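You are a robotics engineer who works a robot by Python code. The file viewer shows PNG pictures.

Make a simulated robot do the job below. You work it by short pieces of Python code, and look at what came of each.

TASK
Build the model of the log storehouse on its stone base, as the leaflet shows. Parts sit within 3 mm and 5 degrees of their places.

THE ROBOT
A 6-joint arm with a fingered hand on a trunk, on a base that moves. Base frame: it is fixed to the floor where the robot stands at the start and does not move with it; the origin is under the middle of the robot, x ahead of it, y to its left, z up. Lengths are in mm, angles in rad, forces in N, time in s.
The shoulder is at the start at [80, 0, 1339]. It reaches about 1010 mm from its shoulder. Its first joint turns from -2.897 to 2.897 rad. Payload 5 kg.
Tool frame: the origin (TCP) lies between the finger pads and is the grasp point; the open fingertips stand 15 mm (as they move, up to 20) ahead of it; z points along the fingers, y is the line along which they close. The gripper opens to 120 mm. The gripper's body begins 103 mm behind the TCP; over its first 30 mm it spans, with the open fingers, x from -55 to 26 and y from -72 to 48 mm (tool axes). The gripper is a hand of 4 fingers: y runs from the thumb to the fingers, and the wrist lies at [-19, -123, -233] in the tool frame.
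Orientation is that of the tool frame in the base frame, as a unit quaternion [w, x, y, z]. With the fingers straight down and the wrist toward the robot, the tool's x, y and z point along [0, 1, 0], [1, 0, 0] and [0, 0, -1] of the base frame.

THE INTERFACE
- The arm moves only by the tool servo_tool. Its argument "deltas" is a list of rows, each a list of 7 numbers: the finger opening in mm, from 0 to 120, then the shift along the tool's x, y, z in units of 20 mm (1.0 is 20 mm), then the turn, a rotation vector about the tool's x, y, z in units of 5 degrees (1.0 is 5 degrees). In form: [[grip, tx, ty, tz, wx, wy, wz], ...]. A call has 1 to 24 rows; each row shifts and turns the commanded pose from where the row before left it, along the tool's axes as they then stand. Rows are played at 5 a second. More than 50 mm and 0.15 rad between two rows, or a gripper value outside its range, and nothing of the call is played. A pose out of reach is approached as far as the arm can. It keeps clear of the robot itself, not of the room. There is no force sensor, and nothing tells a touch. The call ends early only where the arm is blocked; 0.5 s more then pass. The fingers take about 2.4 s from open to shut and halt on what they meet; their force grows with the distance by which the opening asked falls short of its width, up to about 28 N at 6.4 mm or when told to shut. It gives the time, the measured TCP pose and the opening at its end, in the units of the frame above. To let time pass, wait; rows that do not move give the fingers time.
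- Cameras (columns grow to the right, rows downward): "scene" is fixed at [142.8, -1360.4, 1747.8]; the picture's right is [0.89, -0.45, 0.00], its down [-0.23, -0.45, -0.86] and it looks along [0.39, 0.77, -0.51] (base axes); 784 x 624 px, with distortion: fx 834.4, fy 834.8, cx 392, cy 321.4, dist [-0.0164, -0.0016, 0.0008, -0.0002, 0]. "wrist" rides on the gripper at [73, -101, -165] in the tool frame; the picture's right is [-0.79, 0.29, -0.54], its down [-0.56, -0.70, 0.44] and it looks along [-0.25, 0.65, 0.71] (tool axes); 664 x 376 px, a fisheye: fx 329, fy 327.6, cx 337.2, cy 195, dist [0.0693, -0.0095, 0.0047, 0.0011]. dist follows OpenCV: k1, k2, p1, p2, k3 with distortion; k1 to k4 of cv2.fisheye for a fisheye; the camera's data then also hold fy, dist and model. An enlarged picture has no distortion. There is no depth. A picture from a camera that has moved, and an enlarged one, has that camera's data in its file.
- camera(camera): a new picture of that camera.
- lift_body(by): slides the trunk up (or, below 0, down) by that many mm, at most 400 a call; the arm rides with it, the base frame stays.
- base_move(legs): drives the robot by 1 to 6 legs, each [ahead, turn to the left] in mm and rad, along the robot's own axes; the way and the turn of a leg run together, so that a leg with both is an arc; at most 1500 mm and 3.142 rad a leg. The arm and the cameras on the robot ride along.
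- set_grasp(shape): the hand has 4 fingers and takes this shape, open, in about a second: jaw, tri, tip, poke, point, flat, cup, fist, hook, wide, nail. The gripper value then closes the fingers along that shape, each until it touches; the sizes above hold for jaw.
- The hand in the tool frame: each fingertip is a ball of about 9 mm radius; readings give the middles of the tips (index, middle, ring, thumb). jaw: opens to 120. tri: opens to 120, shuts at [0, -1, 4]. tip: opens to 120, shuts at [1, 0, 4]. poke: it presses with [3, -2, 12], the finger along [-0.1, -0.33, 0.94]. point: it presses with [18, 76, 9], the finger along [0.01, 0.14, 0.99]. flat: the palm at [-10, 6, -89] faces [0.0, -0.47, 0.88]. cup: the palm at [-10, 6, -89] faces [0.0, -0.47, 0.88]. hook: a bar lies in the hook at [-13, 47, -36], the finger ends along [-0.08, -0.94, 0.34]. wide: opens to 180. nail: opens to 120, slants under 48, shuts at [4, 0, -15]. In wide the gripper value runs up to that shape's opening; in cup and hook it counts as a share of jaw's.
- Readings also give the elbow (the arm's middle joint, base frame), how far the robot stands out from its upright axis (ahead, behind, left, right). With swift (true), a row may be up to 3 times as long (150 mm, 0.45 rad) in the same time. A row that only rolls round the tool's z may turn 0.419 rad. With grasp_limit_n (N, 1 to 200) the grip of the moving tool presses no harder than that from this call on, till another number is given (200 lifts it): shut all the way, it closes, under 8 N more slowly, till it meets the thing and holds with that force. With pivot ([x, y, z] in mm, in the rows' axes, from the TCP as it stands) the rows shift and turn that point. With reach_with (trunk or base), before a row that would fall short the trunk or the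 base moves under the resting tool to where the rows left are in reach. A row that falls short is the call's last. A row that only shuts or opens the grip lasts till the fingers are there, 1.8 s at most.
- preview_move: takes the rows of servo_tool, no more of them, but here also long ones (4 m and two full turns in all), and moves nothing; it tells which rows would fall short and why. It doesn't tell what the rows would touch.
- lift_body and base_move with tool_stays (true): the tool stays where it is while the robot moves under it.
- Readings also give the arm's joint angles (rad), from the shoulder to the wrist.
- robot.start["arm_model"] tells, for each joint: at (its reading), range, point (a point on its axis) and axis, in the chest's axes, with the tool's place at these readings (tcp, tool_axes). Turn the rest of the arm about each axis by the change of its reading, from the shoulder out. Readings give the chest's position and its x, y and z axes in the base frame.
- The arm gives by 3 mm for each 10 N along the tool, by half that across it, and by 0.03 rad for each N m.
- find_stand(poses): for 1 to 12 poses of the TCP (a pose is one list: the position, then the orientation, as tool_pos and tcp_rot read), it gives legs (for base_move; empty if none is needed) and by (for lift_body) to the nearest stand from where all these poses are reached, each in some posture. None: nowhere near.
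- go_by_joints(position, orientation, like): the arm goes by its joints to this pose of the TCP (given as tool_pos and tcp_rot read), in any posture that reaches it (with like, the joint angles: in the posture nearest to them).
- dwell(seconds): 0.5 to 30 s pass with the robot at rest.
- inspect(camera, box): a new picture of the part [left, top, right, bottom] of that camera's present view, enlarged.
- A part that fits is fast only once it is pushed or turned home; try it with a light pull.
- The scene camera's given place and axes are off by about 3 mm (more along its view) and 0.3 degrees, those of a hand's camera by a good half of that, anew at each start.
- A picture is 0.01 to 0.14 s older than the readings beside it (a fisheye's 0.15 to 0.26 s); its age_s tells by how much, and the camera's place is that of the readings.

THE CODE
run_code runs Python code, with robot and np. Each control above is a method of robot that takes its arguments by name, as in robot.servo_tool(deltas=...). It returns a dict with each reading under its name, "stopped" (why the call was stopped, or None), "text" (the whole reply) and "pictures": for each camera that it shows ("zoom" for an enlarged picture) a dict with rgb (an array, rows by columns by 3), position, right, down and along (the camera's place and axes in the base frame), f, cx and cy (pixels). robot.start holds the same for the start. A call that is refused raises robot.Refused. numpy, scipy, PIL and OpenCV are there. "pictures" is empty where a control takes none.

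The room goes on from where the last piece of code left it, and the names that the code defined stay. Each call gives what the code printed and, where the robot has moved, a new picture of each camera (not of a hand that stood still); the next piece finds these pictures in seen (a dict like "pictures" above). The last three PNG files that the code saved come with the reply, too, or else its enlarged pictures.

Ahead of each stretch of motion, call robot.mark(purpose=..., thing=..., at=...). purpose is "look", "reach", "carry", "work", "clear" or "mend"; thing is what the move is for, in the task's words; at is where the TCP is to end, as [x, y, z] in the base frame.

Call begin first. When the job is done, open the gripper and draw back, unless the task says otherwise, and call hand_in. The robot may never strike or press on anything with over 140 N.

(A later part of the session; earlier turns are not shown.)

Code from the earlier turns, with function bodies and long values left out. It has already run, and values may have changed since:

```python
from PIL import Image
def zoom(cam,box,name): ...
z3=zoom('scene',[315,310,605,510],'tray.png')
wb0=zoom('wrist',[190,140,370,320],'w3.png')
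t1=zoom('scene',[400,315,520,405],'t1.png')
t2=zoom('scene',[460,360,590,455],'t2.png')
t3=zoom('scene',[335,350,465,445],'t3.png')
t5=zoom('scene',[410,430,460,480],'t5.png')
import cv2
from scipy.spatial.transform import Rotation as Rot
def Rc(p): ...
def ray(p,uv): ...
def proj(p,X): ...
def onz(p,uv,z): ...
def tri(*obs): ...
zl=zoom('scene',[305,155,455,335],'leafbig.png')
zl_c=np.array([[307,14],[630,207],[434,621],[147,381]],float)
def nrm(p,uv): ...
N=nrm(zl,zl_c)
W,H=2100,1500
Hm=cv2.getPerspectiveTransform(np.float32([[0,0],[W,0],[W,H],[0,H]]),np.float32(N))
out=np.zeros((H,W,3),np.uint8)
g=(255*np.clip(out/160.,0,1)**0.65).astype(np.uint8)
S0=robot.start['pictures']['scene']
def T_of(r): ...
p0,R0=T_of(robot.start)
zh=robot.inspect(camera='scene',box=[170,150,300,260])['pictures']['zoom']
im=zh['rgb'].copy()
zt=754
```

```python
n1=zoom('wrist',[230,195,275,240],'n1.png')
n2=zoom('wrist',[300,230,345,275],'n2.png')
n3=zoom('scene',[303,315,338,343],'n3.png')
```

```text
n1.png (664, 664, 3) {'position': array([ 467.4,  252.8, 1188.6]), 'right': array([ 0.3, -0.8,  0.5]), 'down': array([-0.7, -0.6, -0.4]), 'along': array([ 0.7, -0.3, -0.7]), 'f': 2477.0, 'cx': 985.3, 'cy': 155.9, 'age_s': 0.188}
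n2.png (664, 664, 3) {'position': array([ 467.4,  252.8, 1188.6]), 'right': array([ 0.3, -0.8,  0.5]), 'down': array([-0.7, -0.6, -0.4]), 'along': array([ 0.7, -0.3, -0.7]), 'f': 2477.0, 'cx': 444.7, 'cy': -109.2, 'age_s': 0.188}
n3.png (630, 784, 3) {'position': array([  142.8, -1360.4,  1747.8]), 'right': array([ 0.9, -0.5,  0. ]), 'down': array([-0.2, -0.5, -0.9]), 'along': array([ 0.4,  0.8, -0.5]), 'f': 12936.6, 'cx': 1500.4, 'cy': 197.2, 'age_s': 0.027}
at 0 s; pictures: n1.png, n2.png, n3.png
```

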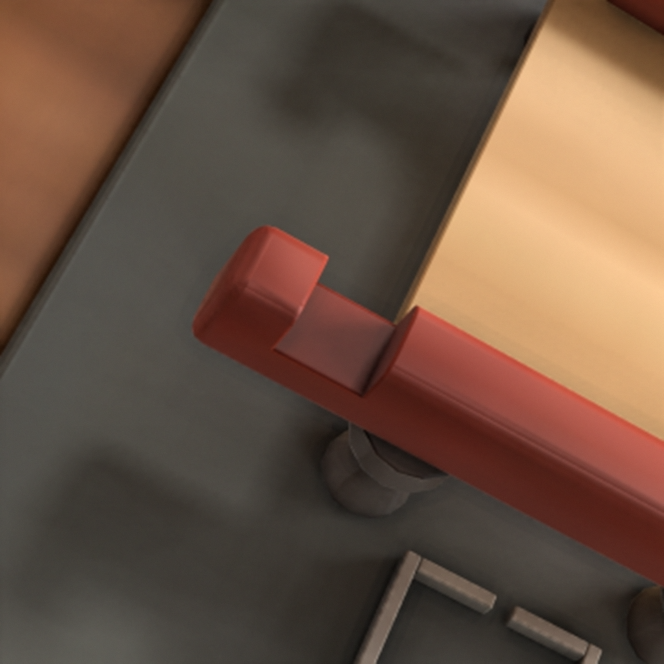

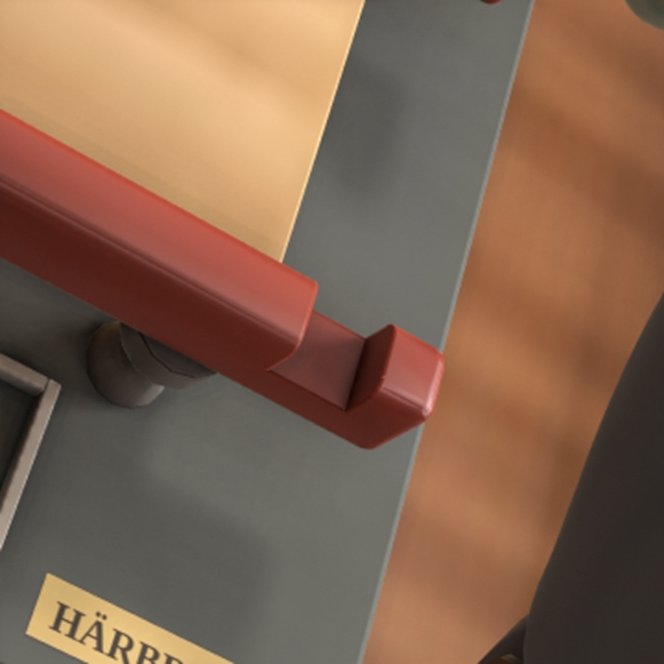

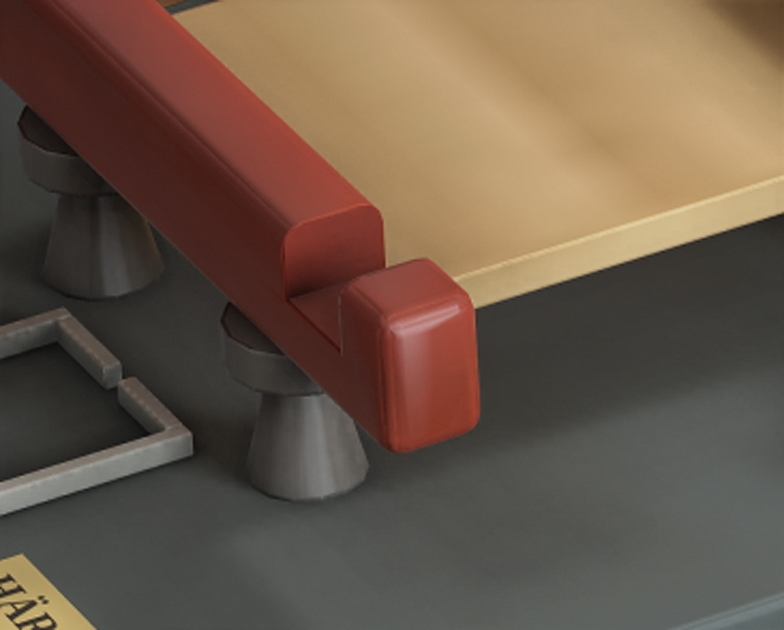

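```python
np.set_printoptions(precision=2,suppress=True)
print(tri((n2,(270,371)),(n3,(288,299)))); print(tri((n2,(347,409)),(n3,(342,355))))
z=802
P=[onz(n1,uv,z) for uv in [(275,347),(364,394),(319,284)]]+[onz(n2,uv,z) for uv in [(270,371),(347,409),(365,338)]]
for p in P: print(p)
print(np.linalg.norm(P[0]-P[1]),np.linalg.norm(P[0]-P[2]),np.linalg.norm(P[3]-P[4]),np.linalg.norm(P[4]-P[5]),np.linalg.norm(P[0]-P[4]),np.linalg.norm(P[1]-P[3]), np.degrees(np.arctan2(P[4][0]-P[0][0],P[0][1]-P[4][1])))
AM=robot.start['arm_model']
def fk(q,chest=None,cax=None):
    chest=np.array(robot.start['chest position'] if chest is None else chest,float); cax=np.array(robot.start['chest axes'] if cax is None else cax).T
    R=np.eye(3);t=np.zeros(3);pts=[]
    for i in range(7):
        a=np.array(AM['axis'][i]);p=np.array(AM['point'][i])
        pts.append(chest+cax@(R@p+t))
        if not a.any(): continue
        Ri=Rot.from_rotvec(a/np.linalg.norm(a)*(q[i]-AM['at'][i])).as_matrix()
        t=R@(p-Ri@p)+t;R=R@Ri
    return chest+cax@(R@np.array(AM['tcp'])+t),cax@R@np.array(AM['tool_axes']).T,pts
print(fk(AM['at'])[:2], fk(AM['at'])[2])
from scipy.optimize import least_squares
lo=np.array([r[0] for r in AM['range']]);hi=np.array([r[1] for r in AM['range']]);J=[0,1,3,4,5,6]
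def ik(p,R,q0,chest=None):
    def f(x):
        q=np.zeros(7);q[J]=x;pp,RR,_=fk(q,chest)
        return np.r_[pp-p,300*Rot.from_matrix(RR@R.T).as_rotvec()]
    x0=np.clip(np.array(q0)[J],lo[J]+1e-3,hi[J]-1e-3)
    s=least_squares(f,x0,bounds=(lo[J],hi[J]));q=np.zeros(7);q[J]=s.x
    return q,np.linalg.norm(s.fun)
RD=np.array([[0,1,0],[1,0,0],[0,0,-1.]]).T
def Rz(d): return Rot.from_euler('z',d,degrees=True).as_matrix()
def Rx(d): return Rot.from_euler('x',d,degrees=True).as_matrix()
def Ry(d): return Rot.from_euler('y',d,degrees=True).as_matrix()
poses={'A':([880,-100,795],Rz(5)@RD),'H':([1030,-300,800],Rz(5)@RD),'stair':([735,-350,780],Rz(5)@RD),'ridge':([715,-140,775],Rz(5)@RD),
'L+':([750,220,850],Rz(95)@RD),'L-':([750,220,850],Rz(-85)@RD),'R+':([760,110,850],Rz(95)@RD),'R-':([760,110,850],Rz(-85)@RD),'front':([700,160,870],Rz(5)@RD),'back':([810,170,950],Rz(5)@RD),
'roofL+':([750,220,960],Rz(5)@Rx(-35)@Rz(90)@RD),'roofL-':([750,220,960],Rz(5)@Rx(-35)@Rz(-90)@RD),'roofR+':([750,110,960],Rz(5)@Rx(35)@Rz(90)@RD),'roofR-':([750,110,960],Rz(5)@Rx(35)@Rz(-90)@RD),'ridge+':([750,160,1000],Rz(95)@RD),'ridge-':([750,160,1000],Rz(-85)@RD)}
for ch in ([9.4,0.4,1340.8],[9.4,0.4,1240],[150,0,1340],[150,0,1440]):
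  print(ch)
  for k,(p,R) in poses.items():
    q,e=ik(np.array(p,float),R,AM['at'],ch); print('  ',k,q[J],round(e,1),'elbow',fk(q,ch)[2][3].round())
```

```text
(array([699.03, 112.47, 804.51]), array([3.8, 3.8]))
(array([700.52,  95.39, 804.4 ]), array([3.36, 3.36]))
[687.84 223.36 802.  ]
[689.31 206.12 802.  ]
[703.1  222.76 802.  ]
[696.1  112.27 802.  ]
[698.04  95.11 802.  ]
[713.32  96.79 802.  ]
17.301633078160684 15.265124999011192 17.26936478800452 15.373436246871607 128.65851318093752 94.09967232673745 4.544428593719025
(array([ 560.63,  180.64, 1026.07]), array([[ 0.  ,  1.  ,  0.01],
       [ 1.  ,  0.  ,  0.  ],
       [ 0.  ,  0.01, -1.  ]])) [array([  79.66,   -0.35, 1444.49]), array([  79.69,   -0.3 , 1339.49]), array([ 122.87,   19.24, 1226.86]), array([256.07,  79.52, 979.24]), array([ 334.74,  115.16, 1055.85]), array([ 436.32,  161.06, 1258.4 ]), array([ 478.72,  161.13, 1202.69])]
[9.4, 0.4, 1340.8]
   A [ 0.19  1.05  0.21  0.27 -0.64 -0.44] 6.5 elbow [ 446.  -70. 1171.]
   H [ 0.36  1.1   0.21  0.39 -0.51 -0.66] 167.2 elbow [ 436. -134. 1188.]
   stair [ 0.62  0.81  0.66  0.48 -1.   -0.87] 0.0 elbow [ 342. -187. 1087.]
   ridge [ 0.32  0.42  1.34  0.26 -1.16 -0.44] 0.0 elbow [270. -63. 983.]
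   L+ [-0.14  1.13  0.21  0.66 -1.35 -1.67] 1.0 elbow [ 460.   54. 1200.]
   L- [-0.49  1.13  0.21 -0.59 -1.59  2.03] 14.0 elbow [ 420.  181. 1202.]
   R+ [ 0.01  1.13  0.21  0.65 -1.44 -1.79] 3.2 elbow [ 464.   -6. 1200.]
   R- [-0.34  0.94  0.61 -0.63 -1.7   1.79] 0.0 elbow [ 411.  117. 1130.]
   front [-0.26  0.41  1.64 -0.1  -1.41  0.15] 0.0 elbow [270.  49. 981.]
   back [-0.23  0.74  1.29 -0.08 -1.39  0.13] 0.0 elbow [ 376.   68. 1066.]
   roofL+ [-0.36  1.17  0.52  0.03 -1.69 -1.3 ] 0.0 elbow [ 446.  135. 1218.]
   roofL- [-0.63  1.16  0.21 -1.1  -1.89  1.98] 50.6 elbow [ 394.  228. 1211.]
   roofR+ [ 0.17  1.13  0.21  1.2  -1.71 -1.88] 10.9 elbow [ 459.  -66. 1201.]
   roofR- [-0.11  0.88  1.13 -0.04 -2.01  1.58] 5.5 elbow [ 415.   38. 1109.]
   ridge+ [-0.06  1.02  0.88  0.68 -1.85 -1.39] 0.0 elbow [ 446.   20. 1160.]
   ridge- [-0.41  1.03  0.84 -0.69 -2.01  1.64] 7.1 elbow [ 418.  148. 1164.]
[9.4, 0.4, 1240]
   A [ 0.19  0.93  0.76  0.19 -1.07 -0.31] 0.0 elbow [ 423.  -66. 1026.]
   H [ 0.36  1.21  0.21  0.35 -0.63 -0.61] 138.7 elbow [ 448. -140. 1130.]
   stair [ 0.62  0.79  1.    0.42 -1.29 -0.72] 0.0 elbow [ 337. -183.  978.]
   ridge [ 0.32  0.47  1.55  0.24 -1.42 -0.37] 0.0 elbow [288. -69. 894.]
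   L+ [-0.14  1.02  0.75  0.65 -1.69 -1.41] 0.0 elbow [ 442.   51. 1057.]
   L- [-0.49  1.12  0.52 -0.62 -1.87  1.86] 0.0 elbow [ 418.  180. 1097.]
   R+ [ 0.01  1.03  0.71  0.66 -1.77 -1.55] 0.0 elbow [ 449.   -6. 1062.]
   R- [-0.34  0.94  0.9  -0.67 -1.94  1.61] 0.0 elbow [ 411.  118. 1031.]
   front [-0.26  0.52  1.78 -0.1  -1.66  0.13] 0.0 elbow [309.  59. 905.]
   back [-0.23  0.86  1.38 -0.08 -1.6   0.11] 0.0 elbow [ 406.   75. 1003.]
   roofL+ [-0.36  1.25  0.65  0.04 -1.89 -1.29] 0.0 elbow [ 453.  138. 1147.]
   roofL- [-0.63  1.28  0.21 -1.15 -1.98  1.86] 31.1 elbow [ 404.  235. 1158.]
   roofR+ [ 0.17  1.09  0.59  1.27 -1.85 -1.55] 0.0 elbow [ 453.  -64. 1083.]
   roofR- [-0.11  1.14  0.85 -0.03 -2.01  1.56] 51.7 elbow [ 463.   43. 1103.]
   ridge+ [-0.06  1.14  0.94  0.72 -1.99 -1.27] 0.0 elbow [ 465.   21. 1102.]
   ridge- [-0.41  1.34  0.47 -0.68 -2.01  1.66] 35.5 elbow [ 451.  161. 1183.]
[150, 0, 1340]
   A [ 0.24  0.46  1.34  0.21 -1.18 -0.34] 0.0 elbow [429. -51. 990.]
   H [ 0.44  1.07  0.21  0.45 -0.66 -0.78] 60.7 elbow [ 561. -160. 1179.]
   stair [ 0.77  0.43  1.33  0.49 -1.34 -0.86] 0.0 elbow [ 369. -144.  985.]
   ridge [ 0.43  0.09  1.8   0.31 -1.32 -0.5 ] 0.0 elbow [289. -32. 937.]
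   L+ [-0.18  0.52  1.4   0.66 -1.79 -1.29] 0.0 elbow [ 452.   41. 1004.]
   L- [-0.59  0.63  1.16 -0.64 -2.01  1.85] 25.4 elbow [ 444.  151. 1032.]
   R+ [ 0.02  0.52  1.39  0.69 -1.91 -1.44] 0.0 elbow [ 457.   -5. 1005.]
   R- [-0.42  0.49  1.42 -0.7  -2.01  1.62] 15.5 elbow [425.  91. 997.]
   front [-0.35  0.11  2.08 -0.16 -1.56  0.21] 0.0 elbow [298.  27. 938.]
   back [-0.29  0.44  1.85 -0.12 -1.66  0.15] 0.0 elbow [421.  59. 987.]
   roofL+ [-0.44  0.75  1.32  0.03 -2.01 -1.19] 45.0 elbow [ 496.  129. 1066.]
   roofL- [-0.73  1.18  0.03 -1.   -2.01  2.16] 35.9 elbow [ 511.  260. 1218.]
   roofR+ [ 0.21  0.55  1.33  1.35 -1.94 -1.35] 0.0 elbow [ 462.  -52. 1013.]
   roofR- [-0.13  0.43  1.78 -0.01 -2.01  1.6 ] 89.1 elbow [422.  26. 984.]
   ridge+ [-0.07  0.62  1.62  0.79 -2.01 -1.13] 38.5 elbow [ 487.   18. 1029.]
   ridge- [-0.51  0.56  1.59 -0.85 -2.01  1.46] 105.8 elbow [ 437.  120. 1013.]
[150, 0, 1440]
   A [ 0.24  0.47  1.03  0.25 -0.89 -0.42] 0.0 elbow [ 433.  -52. 1093.]
   H [ 0.43  0.96  0.21  0.52 -0.51 -0.86] 100.1 elbow [ 543. -148. 1236.]
   stair [ 0.77  0.45  1.    0.54 -1.07 -1.03] 0.0 elbow [ 374. -149. 1090.]
   ridge [ 0.43  0.08  1.53  0.35 -1.05 -0.6 ] 0.0 elbow [ 284.  -29. 1036.]
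   L+ [-0.18  0.49  1.15  0.64 -1.57 -1.46] 0.0 elbow [ 444.   39. 1098.]
   L- [-0.6   0.61  0.94 -0.58 -1.85  2.  ] 0.0 elbow [ 440.  149. 1128.]
   R+ [ 0.02  0.5   1.14  0.65 -1.69 -1.61] 0.0 elbow [ 448.   -5. 1099.]
   R- [-0.43  0.47  1.19 -0.63 -1.84  1.79] 0.0 elbow [ 419.   89. 1093.]
   front [-0.35  0.02  1.87 -0.16 -1.27  0.26] 0.0 elbow [ 265.   15. 1032.]
   back [-0.29  0.33  1.7  -0.12 -1.4   0.19] 0.0 elbow [ 381.   48. 1066.]
   roofL+ [-0.44  0.63  1.31  0.03 -1.93 -1.21] 0.0 elbow [ 467.  115. 1133.]
   roofL- [-0.75  0.98  0.21 -0.98 -2.    2.2 ] 4.6 elbow [ 485.  244. 1245.]
   roofR+ [ 0.21  0.54  1.07  1.25 -1.86 -1.63] 0.0 elbow [ 456.  -51. 1108.]
   roofR- [-0.14  0.41  1.65 -0.03 -2.01  1.61] 23.7 elbow [ 414.   27. 1080.]
   ridge+ [-0.07  0.54  1.52  0.71 -1.96 -1.28] 0.0 elbow [ 462.   16. 1109.]
   ridge- [-0.5   0.53  1.43 -0.73 -2.01  1.64] 54.7 elbow [ 429.  114. 1106.]
at 0 s; pictures: none, as the robot has not moved
```

```python
poses={'A':([880,-100,795],Rz(5)@RD),'D':([1005,-90,810],Rz(5)@RD),'Dup':([1005,-90,900],Rz(5)@RD),'G':([980,-300,795],Rz(5)@RD),'H':([1025,-300,810],Rz(5)@RD),'Hup':([1025,-300,900],Rz(5)@RD),'stair':([735,-345,775],Rz(5)@RD),'stairP':([672,157,790],Rz(-85)@RD),
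'L+':([745,222,828],Rz(95)@RD),'L+up':([745,222,920],Rz(95)@RD),'R+':([755,110,828],Rz(95)@RD),'R-':([755,110,876],Rz(-85)@RD),'R-up':([755,110,920],Rz(-85)@RD),'L-':([745,222,876],Rz(-85)@RD),'frontG':([680,160,960],Rz(5)@RD),'backG':([810,170,960],Rz(5)@RD),
'roofL+':([740,215,935],Rz(5)@Rx(-33)@Rz(90)@RD),'roofL-':([740,215,935],Rz(5)@Rx(-33)@Rz(-90)@RD),'roofR+':([750,110,935],Rz(5)@Rx(33)@Rz(90)@RD),'roofR-':([750,110,935],Rz(5)@Rx(33)@Rz(-90)@RD),'ridge+':([745,165,990],Rz(95)@RD)}
def tab(ch):
  print(ch)
  for k,(p,R) in poses.items():
    q,e=ik(np.array(p,float),R,[0,.5,0,1.3,0,-1.4,0],ch); print('  ',k,q[J],round(e,1))
for ch in ([200,0,1400],[200,-100,1400],[200,-100,1500]): tab(ch)
def q4(R):
    q=Rot.from_matrix(R).as_quat(); return [q[3],q[0],q[1],q[2]]
print(robot.find_stand(poses=[list(map(float,poses[k][0]))+q4(poses[k][1]) for k in ['H','Hup','D','stairP','L+','R-','roofL+','roofR+','ridge+','frontG']])['text'])
for z in (200,300,400): print(z,[onz(S0,uv,z) for uv in [(180,612),(140,583),(110,568),(50,568)]])
```

```text
[200, 0, 1400]
   A [ 0.26  0.32  1.38  0.23 -1.09 -0.39] 0.0
   D [ 0.19  0.69  0.79  0.22 -0.87 -0.37] 0.0
   Dup [ 0.19  0.67  1.09  0.18 -1.15 -0.3 ] 0.0
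   G [ 0.51  0.97  0.21  0.55 -0.67 -0.94] 16.1
   H [ 0.47  1.    0.21  0.51 -0.64 -0.87] 40.3
   Hup [ 0.48  1.12  0.21  0.46 -0.8  -0.8 ] 9.1
   stair [ 0.83  0.32  1.31  0.53 -1.25 -0.99] 0.0
   stairP [-0.64  0.21  1.51 -0.6  -2.01  1.94] 4.6
   L+ [-0.2   0.35  1.43  0.64 -1.67 -1.36] 0.0
   L+up [-0.2   0.4   1.63  0.68 -1.87 -1.2 ] 0.0
   R+ [ 0.02  0.35  1.43  0.66 -1.8  -1.53] 0.0
   R- [-0.46  0.33  1.56 -0.69 -2.01  1.67] 19.3
   R-up [-0.46  0.33  1.65 -0.72 -2.01  1.59] 44.8
   L- [-0.65  0.47  1.3  -0.63 -2.01  1.9 ] 34.5
   frontG [-0.42  0.    2.31 -0.2  -1.69  0.25] 0.0
   backG [-0.32  0.28  1.95 -0.14 -1.59  0.19] 0.0
   roofL+ [-0.46  0.49  1.57  0.07 -2.01 -1.16] 18.2
   roofL- [-0.79  1.05  0.03 -0.89 -2.01  2.32] 36.3
   roofR+ [ 0.22  0.39  1.37  1.27 -1.92 -1.49] 0.0
   roofR- [-0.17  0.26  1.86 -0.07 -2.01  1.62] 50.2
   ridge+ [-0.09  0.43  1.76  0.75 -2.01 -1.16] 19.3
[200, -100, 1400]
   A [ 0.06  0.28  1.44  0.1  -1.08 -0.17] 0.0
   D [ 0.03  0.65  0.88  0.09 -0.89 -0.15] 0.0
   Dup [ 0.03  0.64  1.16  0.08 -1.15 -0.13] 0.0
   G [ 0.37  0.74  0.65  0.37 -0.84 -0.63] 0.0
   H [ 0.35  0.99  0.21  0.44 -0.63 -0.71] 9.6
   Hup [ 0.35  0.86  0.74  0.3  -1.02 -0.52] 0.0
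   stair [ 0.67  0.15  1.56  0.45 -1.24 -0.81] 0.0
   stairP [-0.79  0.39  1.24 -0.54 -2.01  2.13] 8.9
   L+ [-0.38  0.42  1.31  0.61 -1.53 -1.24] 0.0
   L+up [-0.38  0.46  1.52  0.62 -1.73 -1.09] 0.0
   R+ [-0.17  0.37  1.4   0.65 -1.68 -1.38] 0.0
   R- [-0.62  0.48  1.31 -0.64 -2.01  1.87] 29.4
   R-up [-0.62  0.47  1.39 -0.68 -2.01  1.8 ] 57.1
   L- [-0.78  0.72  0.91 -0.55 -2.01  2.12] 16.8
   frontG [-0.67  0.12  2.16 -0.34 -1.72  0.44] 0.0
   backG [-0.52  0.36  1.81 -0.26 -1.57  0.35] 0.0
   roofL+ [-0.61  0.62  1.38  0.07 -1.96 -1.02] 0.0
   roofL- [-0.9   1.1   0.03 -0.82 -2.01  2.35] 19.9
   roofR+ [ 0.03  0.36  1.42  1.25 -1.75 -1.41] 0.0
   roofR- [-0.37  0.34  1.75 -0.07 -2.01  1.82] 45.6
   ridge+ [-0.28  0.49  1.7   0.69 -1.95 -1.04] 0.0
[200, -100, 1500]
   A [ 0.06  0.31  1.09  0.13 -0.77 -0.21] 0.0
   D [ 0.03  0.83  0.21  0.18 -0.39 -0.25] 12.7
   Dup [ 0.03  0.65  0.84  0.1  -0.85 -0.16] 0.0
   G [ 0.36  0.82  0.21  0.57 -0.46 -0.89] 33.4
   H [ 0.34  0.86  0.21  0.51 -0.45 -0.8 ] 56.6
   Hup [ 0.34  0.97  0.21  0.44 -0.61 -0.72] 13.8
   stair [ 0.67  0.18  1.21  0.53 -0.97 -0.97] 0.0
   stairP [-0.79  0.45  0.85 -0.48 -1.74  2.3 ] 0.0
   L+ [-0.38  0.45  0.97  0.65 -1.28 -1.42] 0.0
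   L+up [-0.38  0.42  1.29  0.62 -1.51 -1.25] 0.0
   R+ [-0.17  0.38  1.08  0.65 -1.43 -1.57] 0.0
   R- [-0.63  0.48  1.06 -0.57 -1.87  2.03] 0.0
   R-up [-0.63  0.48  1.21 -0.6  -1.98  1.96] 0.0
   L- [-0.78  0.76  0.57 -0.49 -1.75  2.28] 0.0
   frontG [-0.67  0.01  1.97 -0.34 -1.43  0.54] 0.0
   backG [-0.52  0.28  1.63 -0.26 -1.31  0.42] 0.0
   roofL+ [-0.61  0.57  1.17  0.06 -1.71 -1.04] 0.0
   roofL- [-0.91  0.92  0.21 -0.8  -1.95  2.37] 50.9
   roofR+ [ 0.03  0.37  1.1   1.21 -1.65 -1.7 ] 0.0
   roofR- [-0.38  0.32  1.58 -0.07 -1.92  1.84] 0.0
   ridge+ [-0.28  0.4   1.54  0.64 -1.75 -1.2 ] 0.0
legs: None
by: None
200 [array([303.64,  26.75, 200.  ]), array([240.69, 154.88, 200.  ]), array([185.85, 235.36, 200.  ]), array([ 54.88, 301.53, 200.  ])]
300 [array([293.24, -62.87, 300.  ]), array([234.36,  56.98, 300.  ]), array([183.07, 132.26, 300.  ]), array([ 60.56, 194.16, 300.  ])]
400 [array([ 282.85, -152.49,  400.  ]), array([228.04, -40.92, 400.  ]), array([180.29,  29.16, 400.  ]), array([ 66.24,  86.78, 400.  ])]
at 0 s; pictures: scene, wrist
```

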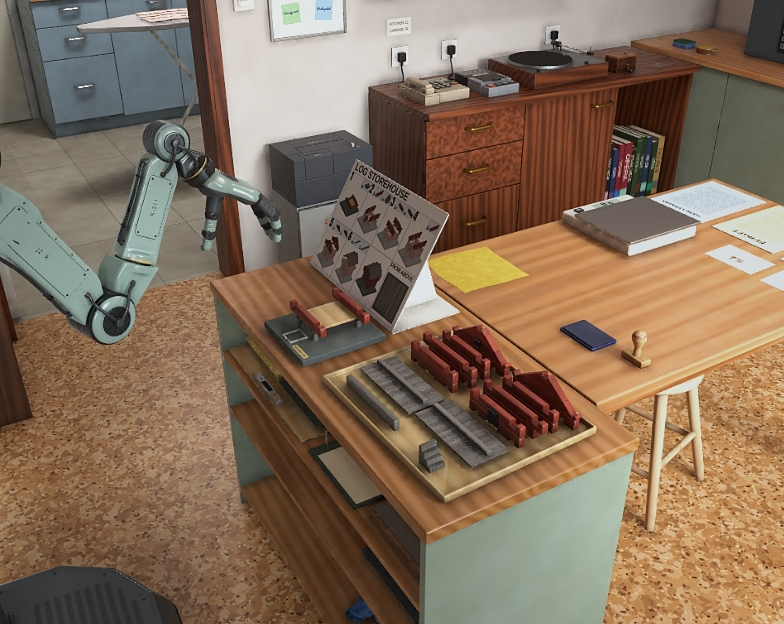

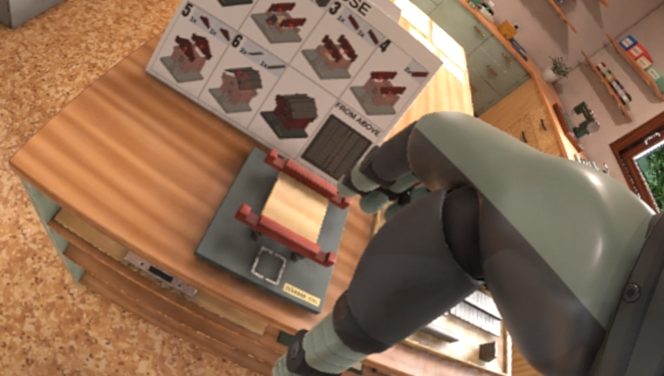

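```python
import itertools
def margin(q): return min(np.min((q-lo)[[0,1,4,5,6]]),np.min((hi-q)[[0,1,3,4,5,6]]),q[3]-0.35)
keys=['D','G','H','stair','stairP','L+','R+','R-','R-up','frontG','roofL+','roofR+','ridge+']
for bx,by in [(200,-100),(230,-100),(230,-160),(200,-160),(250,-130)]:
  for z in (1340,1400,1460,1520):
    s=''
    for k in keys:
      q,e=ik(np.array(poses[k][0],float),poses[k][1],[0,.5,0,1.3,0,-1.4,0],[bx,by,z])
      s+=f' {k}:'+(f'{margin(q):.2f}' if e<.1 else f'X{e:.0f}')
    print(bx,by,z,s)
w1=robot.inspect(camera='wrist',box=[140,0,330,130])['pictures']['zoom'];w2=robot.inspect(camera='wrist',box=[250,0,450,190])['pictures']['zoom']
print(tri((zl,(147,381)),(w1,(68,361))),tri((zl,(630,207)),(w2,(622,249))),onz(zl,(434,621),752))
zb=zoom('scene',[0,500,260,624],'rb.png')
```

```text
200 -100 1340  D:0.73 G:0.57 H:0.26 stair:0.61 stairP:X52 L+:0.34 R+:0.20 R-:X67 R-up:X92 frontG:0.12 roofL+:X28 roofR+:0.21 ridge+:X15
200 -100 1400  D:0.53 G:0.30 H:X10 stair:0.77 stairP:X9 L+:0.48 R+:0.33 R-:X29 R-up:X57 frontG:0.29 roofL+:0.04 roofR+:0.25 ridge+:0.06
200 -100 1460  D:0.18 G:X12 H:X36 stair:0.93 stairP:0.13 L+:0.62 R+:0.47 R-:0.04 R-up:X19 frontG:0.46 roofL+:0.19 roofR+:0.31 ridge+:0.18
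200 -100 1520  D:X24 G:X45 H:X67 stair:0.78 stairP:0.35 L+:0.52 R+:0.63 R-:0.20 R-up:0.08 frontG:0.63 roofL+:0.36 roofR+:0.38 ridge+:0.30
230 -100 1340  D:0.87 G:0.74 H:0.52 stair:0.58 stairP:X64 L+:0.32 R+:0.18 R-:X80 R-up:X105 frontG:0.08 roofL+:X43 roofR+:0.19 ridge+:X23
230 -100 1400  D:0.71 G:0.54 H:0.24 stair:0.74 stairP:X22 L+:0.45 R+:0.31 R-:X44 R-up:X71 frontG:0.26 roofL+:X1 roofR+:0.24 ridge+:0.03
230 -100 1460  D:0.47 G:0.17 H:X15 stair:0.89 stairP:0.08 L+:0.60 R+:0.44 R-:X4 R-up:X34 frontG:0.44 roofL+:0.15 roofR+:0.30 ridge+:0.15
230 -100 1520  D:X2 G:X25 H:X46 stair:0.86 stairP:0.28 L+:0.68 R+:0.60 R-:0.14 R-up:0.02 frontG:0.58 roofL+:0.31 roofR+:0.36 ridge+:0.28
230 -160 1340  D:0.87 G:0.85 H:0.65 stair:0.61 stairP:X59 L+:0.41 R+:0.26 R-:X81 R-up:X108 frontG:0.09 roofL+:X17 roofR+:0.30 ridge+:X0
230 -160 1400  D:0.71 G:0.66 H:0.43 stair:0.77 stairP:X14 L+:0.54 R+:0.39 R-:X42 R-up:X71 frontG:0.25 roofL+:0.08 roofR+:0.35 ridge+:0.11
230 -160 1460  D:0.46 G:0.38 H:X1 stair:0.93 stairP:0.13 L+:0.69 R+:0.53 R-:0.00 R-up:X31 frontG:0.42 roofL+:0.23 roofR+:0.41 ridge+:0.23
230 -160 1520  D:X3 G:X11 H:X33 stair:0.98 stairP:0.12 L+:0.53 R+:0.68 R-:0.17 R-up:0.04 frontG:0.58 roofL+:0.40 roofR+:0.48 ridge+:0.36
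200 -160 1340  D:0.72 G:0.69 H:0.44 stair:0.64 stairP:X43 L+:0.43 R+:0.28 R-:X64 R-up:X91 frontG:0.13 roofL+:X2 roofR+:0.31 ridge+:0.03
200 -160 1400  D:0.52 G:0.47 H:0.09 stair:0.80 stairP:0.01 L+:0.57 R+:0.41 R-:X24 R-up:X54 frontG:0.29 roofL+:0.13 roofR+:0.36 ridge+:0.14
200 -160 1460  D:0.16 G:0.01 H:X23 stair:0.96 stairP:0.20 L+:0.65 R+:0.55 R-:0.06 R-up:X13 frontG:0.45 roofL+:0.28 roofR+:0.42 ridge+:0.26
200 -160 1520  D:X25 G:X31 H:X54 stair:0.90 stairP:X6 L+:0.34 R+:0.57 R-:0.25 R-up:0.11 frontG:0.61 roofL+:0.46 roofR+:0.49 ridge+:0.39
250 -130 1340  D:0.83 G:0.83 H:0.71 stair:0.58 stairP:X72 L+:0.35 R+:0.20 R-:X91 R-up:X116 frontG:0.06 roofL+:X40 roofR+:0.24 ridge+:X16
250 -130 1400  D:0.82 G:0.72 H:0.51 stair:0.73 stairP:X28 L+:0.49 R+:0.34 R-:X54 R-up:X82 frontG:0.24 roofL+:0.01 roofR+:0.29 ridge+:0.06
250 -130 1460  D:0.60 G:0.46 H:0.14 stair:0.89 stairP:0.07 L+:0.63 R+:0.47 R-:X13 R-up:X44 frontG:0.41 roofL+:0.15 roofR+:0.35 ridge+:0.18
250 -130 1520  D:0.24 G:X4 H:X26 stair:0.98 stairP:0.27 L+:0.70 R+:0.62 R-:0.11 R-up:X2 frontG:0.57 roofL+:0.32 roofR+:0.41 ridge+:0.31
(array([852.81, 515.  , 747.15]), array([2.23, 2.23])) (array([1028.15,  102.64, 1013.93]), array([1.7, 1.7])) [886.83  97.17 752.  ]
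rb.png (630, 784, 3) {'position': array([  142.8, -1360.4,  1747.8]), 'right': array([ 0.89, -0.45,  0.  ]), 'down': array([-0.23, -0.45, -0.86]), 'along': array([ 0.39,  0.77, -0.51]), 'f': 2497.2, 'cx': 1179.1, 'cy': -342.9, 'age_s': 0.027}
at 0 s; pictures: rb.png
```

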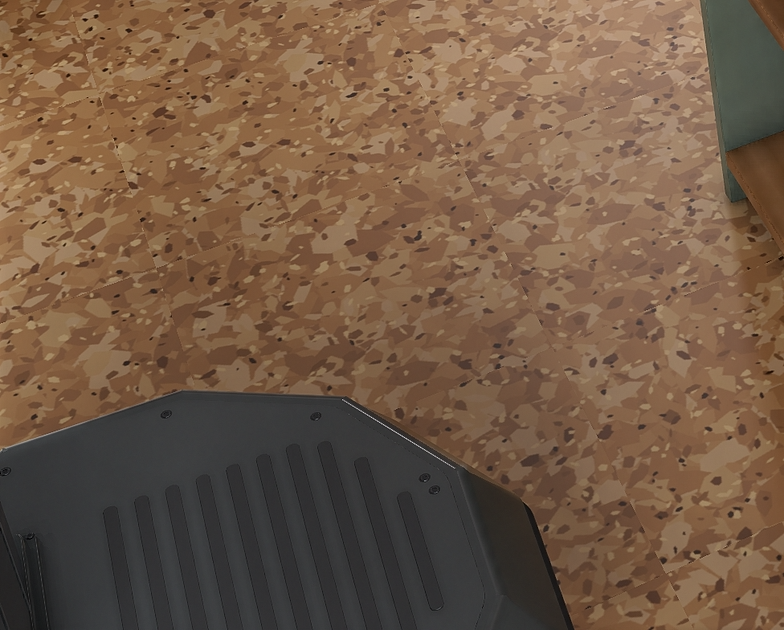

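```python
VIEWS=[]   # (tag, reading, picture)
def keep(tag,r,p): VIEWS.append((tag,{k:v for k,v in r.items() if k!='pictures'},p))
# store zooms of the start view for calibration
Z0={k:v for k,v in dict(wb0=wb0,n1=n1,n2=n2,w1=w1,w2=w2).items()}
for k,b in dict(a=[190,140,290,240],b=[260,140,360,240],c=[190,220,290,320],d=[250,220,350,320]).items():
    Z0[k]=robot.inspect(camera='wrist',box=b)['pictures']['zoom']
robot.mark(purpose='reach',thing='parts in the tray',at=[795,50,1142])
r=robot.lift_body(by=120)
dx,dy=226.5,-133
th=2*np.arctan2(-dy,dx); ch=np.hypot(dx,dy)/2; L=ch*(th/2)/np.sin(th/2)
r=robot.base_move(legs=[[L,-th],[L,th]])
print(r['text'])
```

```text
time_s: 8.8
tool_pos: [798.6, 29.4, 1142.3]
tcp_rot: [-0.001, 0.716, 0.698, -0.001]
gripper_width: 119.6
shape: jaw
fingertips: [[7.1, 68.5, 4.1], [-14.4, 69.8, 4.9], [-35.8, 69.1, -0.1], [-0.8, -68.5, 2.6]]
joint angles: [-0.417, 0.405, 0.0, 2.215, -0.271, -2.004, 0.223]
elbow: [486.1, -61.2, 1101.3]
trunk travel left (down, up): [-739.0, 101.0]
robot x, y, heading: [227.0, -132.9, -0.022]
stands out: [659.0, 296.0, 338.0, 338.0]
chest position: [226.0, -135.0, 1460.6]
chest axes: [[0.9996, -0.0269, 0.0], [0.0269, 0.9996, 0.0002], [0.0, -0.0002, 1.0]]
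at 9 s; pictures: scene, wrist, 040_zoom.png, 041_zoom.png, 042_zoom.png
```

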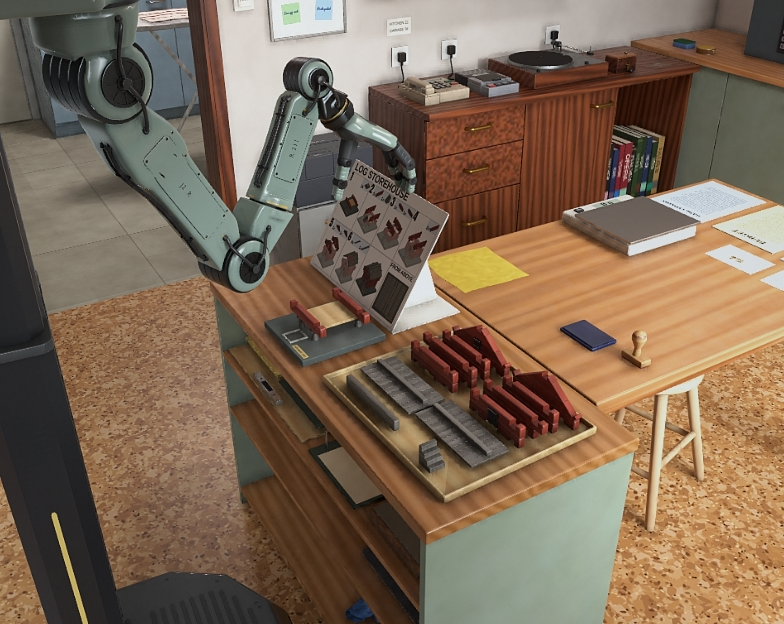

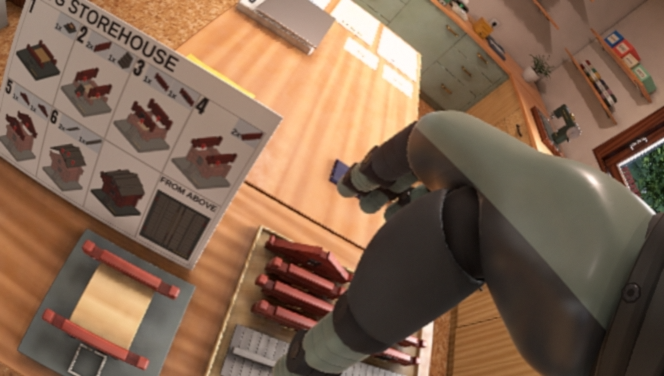

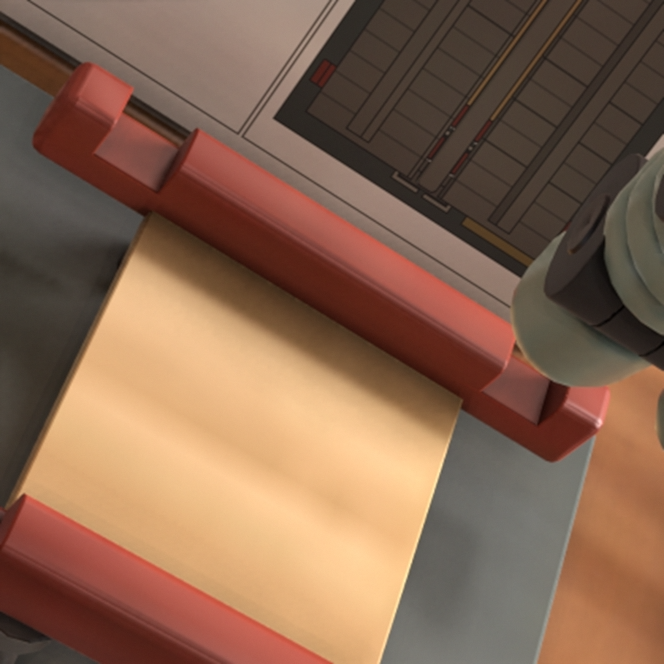

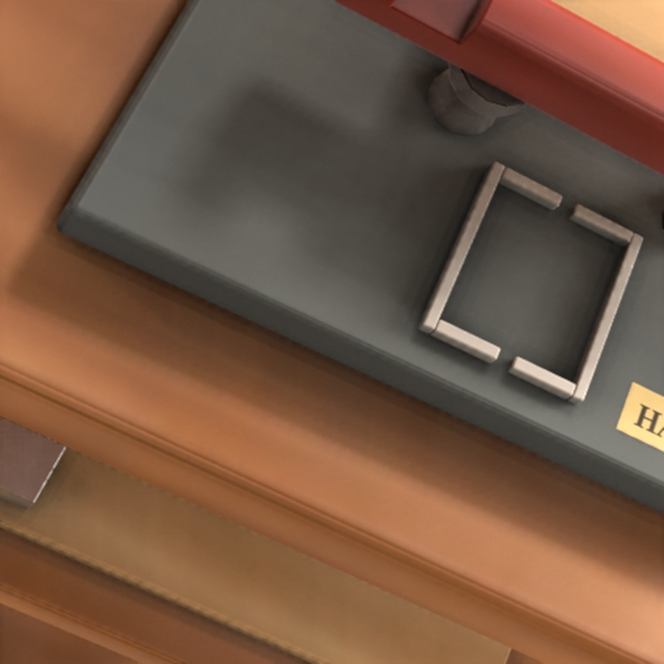

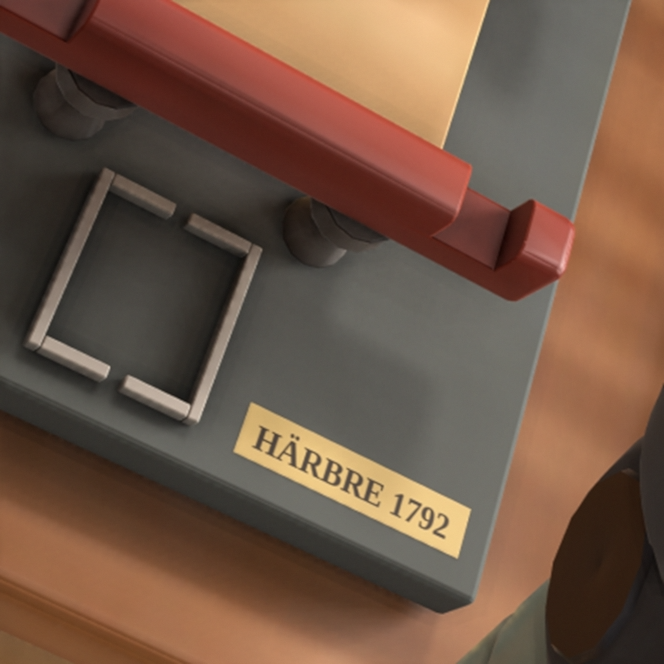

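```python
R1=r
def zz(cam,box): return robot.inspect(camera=cam,box=[float(b) for b in box])['pictures']['zoom']
def save(p,name): Image.fromarray(p['rgb']).save(name)
Z1={}
Z1['base']=zz('wrist',[35,230,190,376]);Z1['tray']=zz('wrist',[225,220,370,365]);Z1['leaf']=zz('wrist',[110,150,250,290])
for k in Z1: save(Z1[k],k+'.png'); print({a:b for a,b in Z1[k].items() if a!='rgb'})
rr=robot.camera(camera='wrist'); print(rr['text'], {a:b for a,b in rr['pictures']['wrist'].items() if a!='rgb'})
W1=rr['pictures']['wrist']
```

```text
{'position': array([ 698.6,  103.9, 1308.4]), 'right': array([ 0.27, -0.8 ,  0.54]), 'down': array([-0.72, -0.54, -0.44]), 'along': array([ 0.65, -0.27, -0.71]), 'f': 758.3, 'cx': 1023.3, 'cy': -18.8, 'age_s': 0.179}
{'position': array([ 698.6,  103.9, 1308.4]), 'right': array([ 0.27, -0.8 ,  0.54]), 'down': array([-0.72, -0.54, -0.44]), 'along': array([ 0.65, -0.27, -0.71]), 'f': 1322.3, 'cx': 512.3, 'cy': -101.8, 'age_s': 0.179}
{'position': array([ 698.6,  103.9, 1308.4]), 'right': array([ 0.27, -0.8 ,  0.54]), 'down': array([-0.72, -0.54, -0.44]), 'along': array([ 0.65, -0.27, -0.71]), 'f': 1218.2, 'cx': 993.1, 'cy': 220.0, 'age_s': 0.179}
taken {'position': array([ 698.6,  103.9, 1308.4]), 'right': array([ 0.27, -0.8 ,  0.54]), 'down': array([-0.72, -0.54, -0.44]), 'along': array([ 0.65, -0.27, -0.71]), 'f': 329.0, 'cx': 337.2, 'cy': 195.0, 'fy': 327.6, 'dist': array([ 0.07, -0.01,  0.  ,  0.  ]), 'model': 'fisheye', 'age_s': 0.179}
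at 9 s; pictures: base.png, tray.png, leaf.png
```

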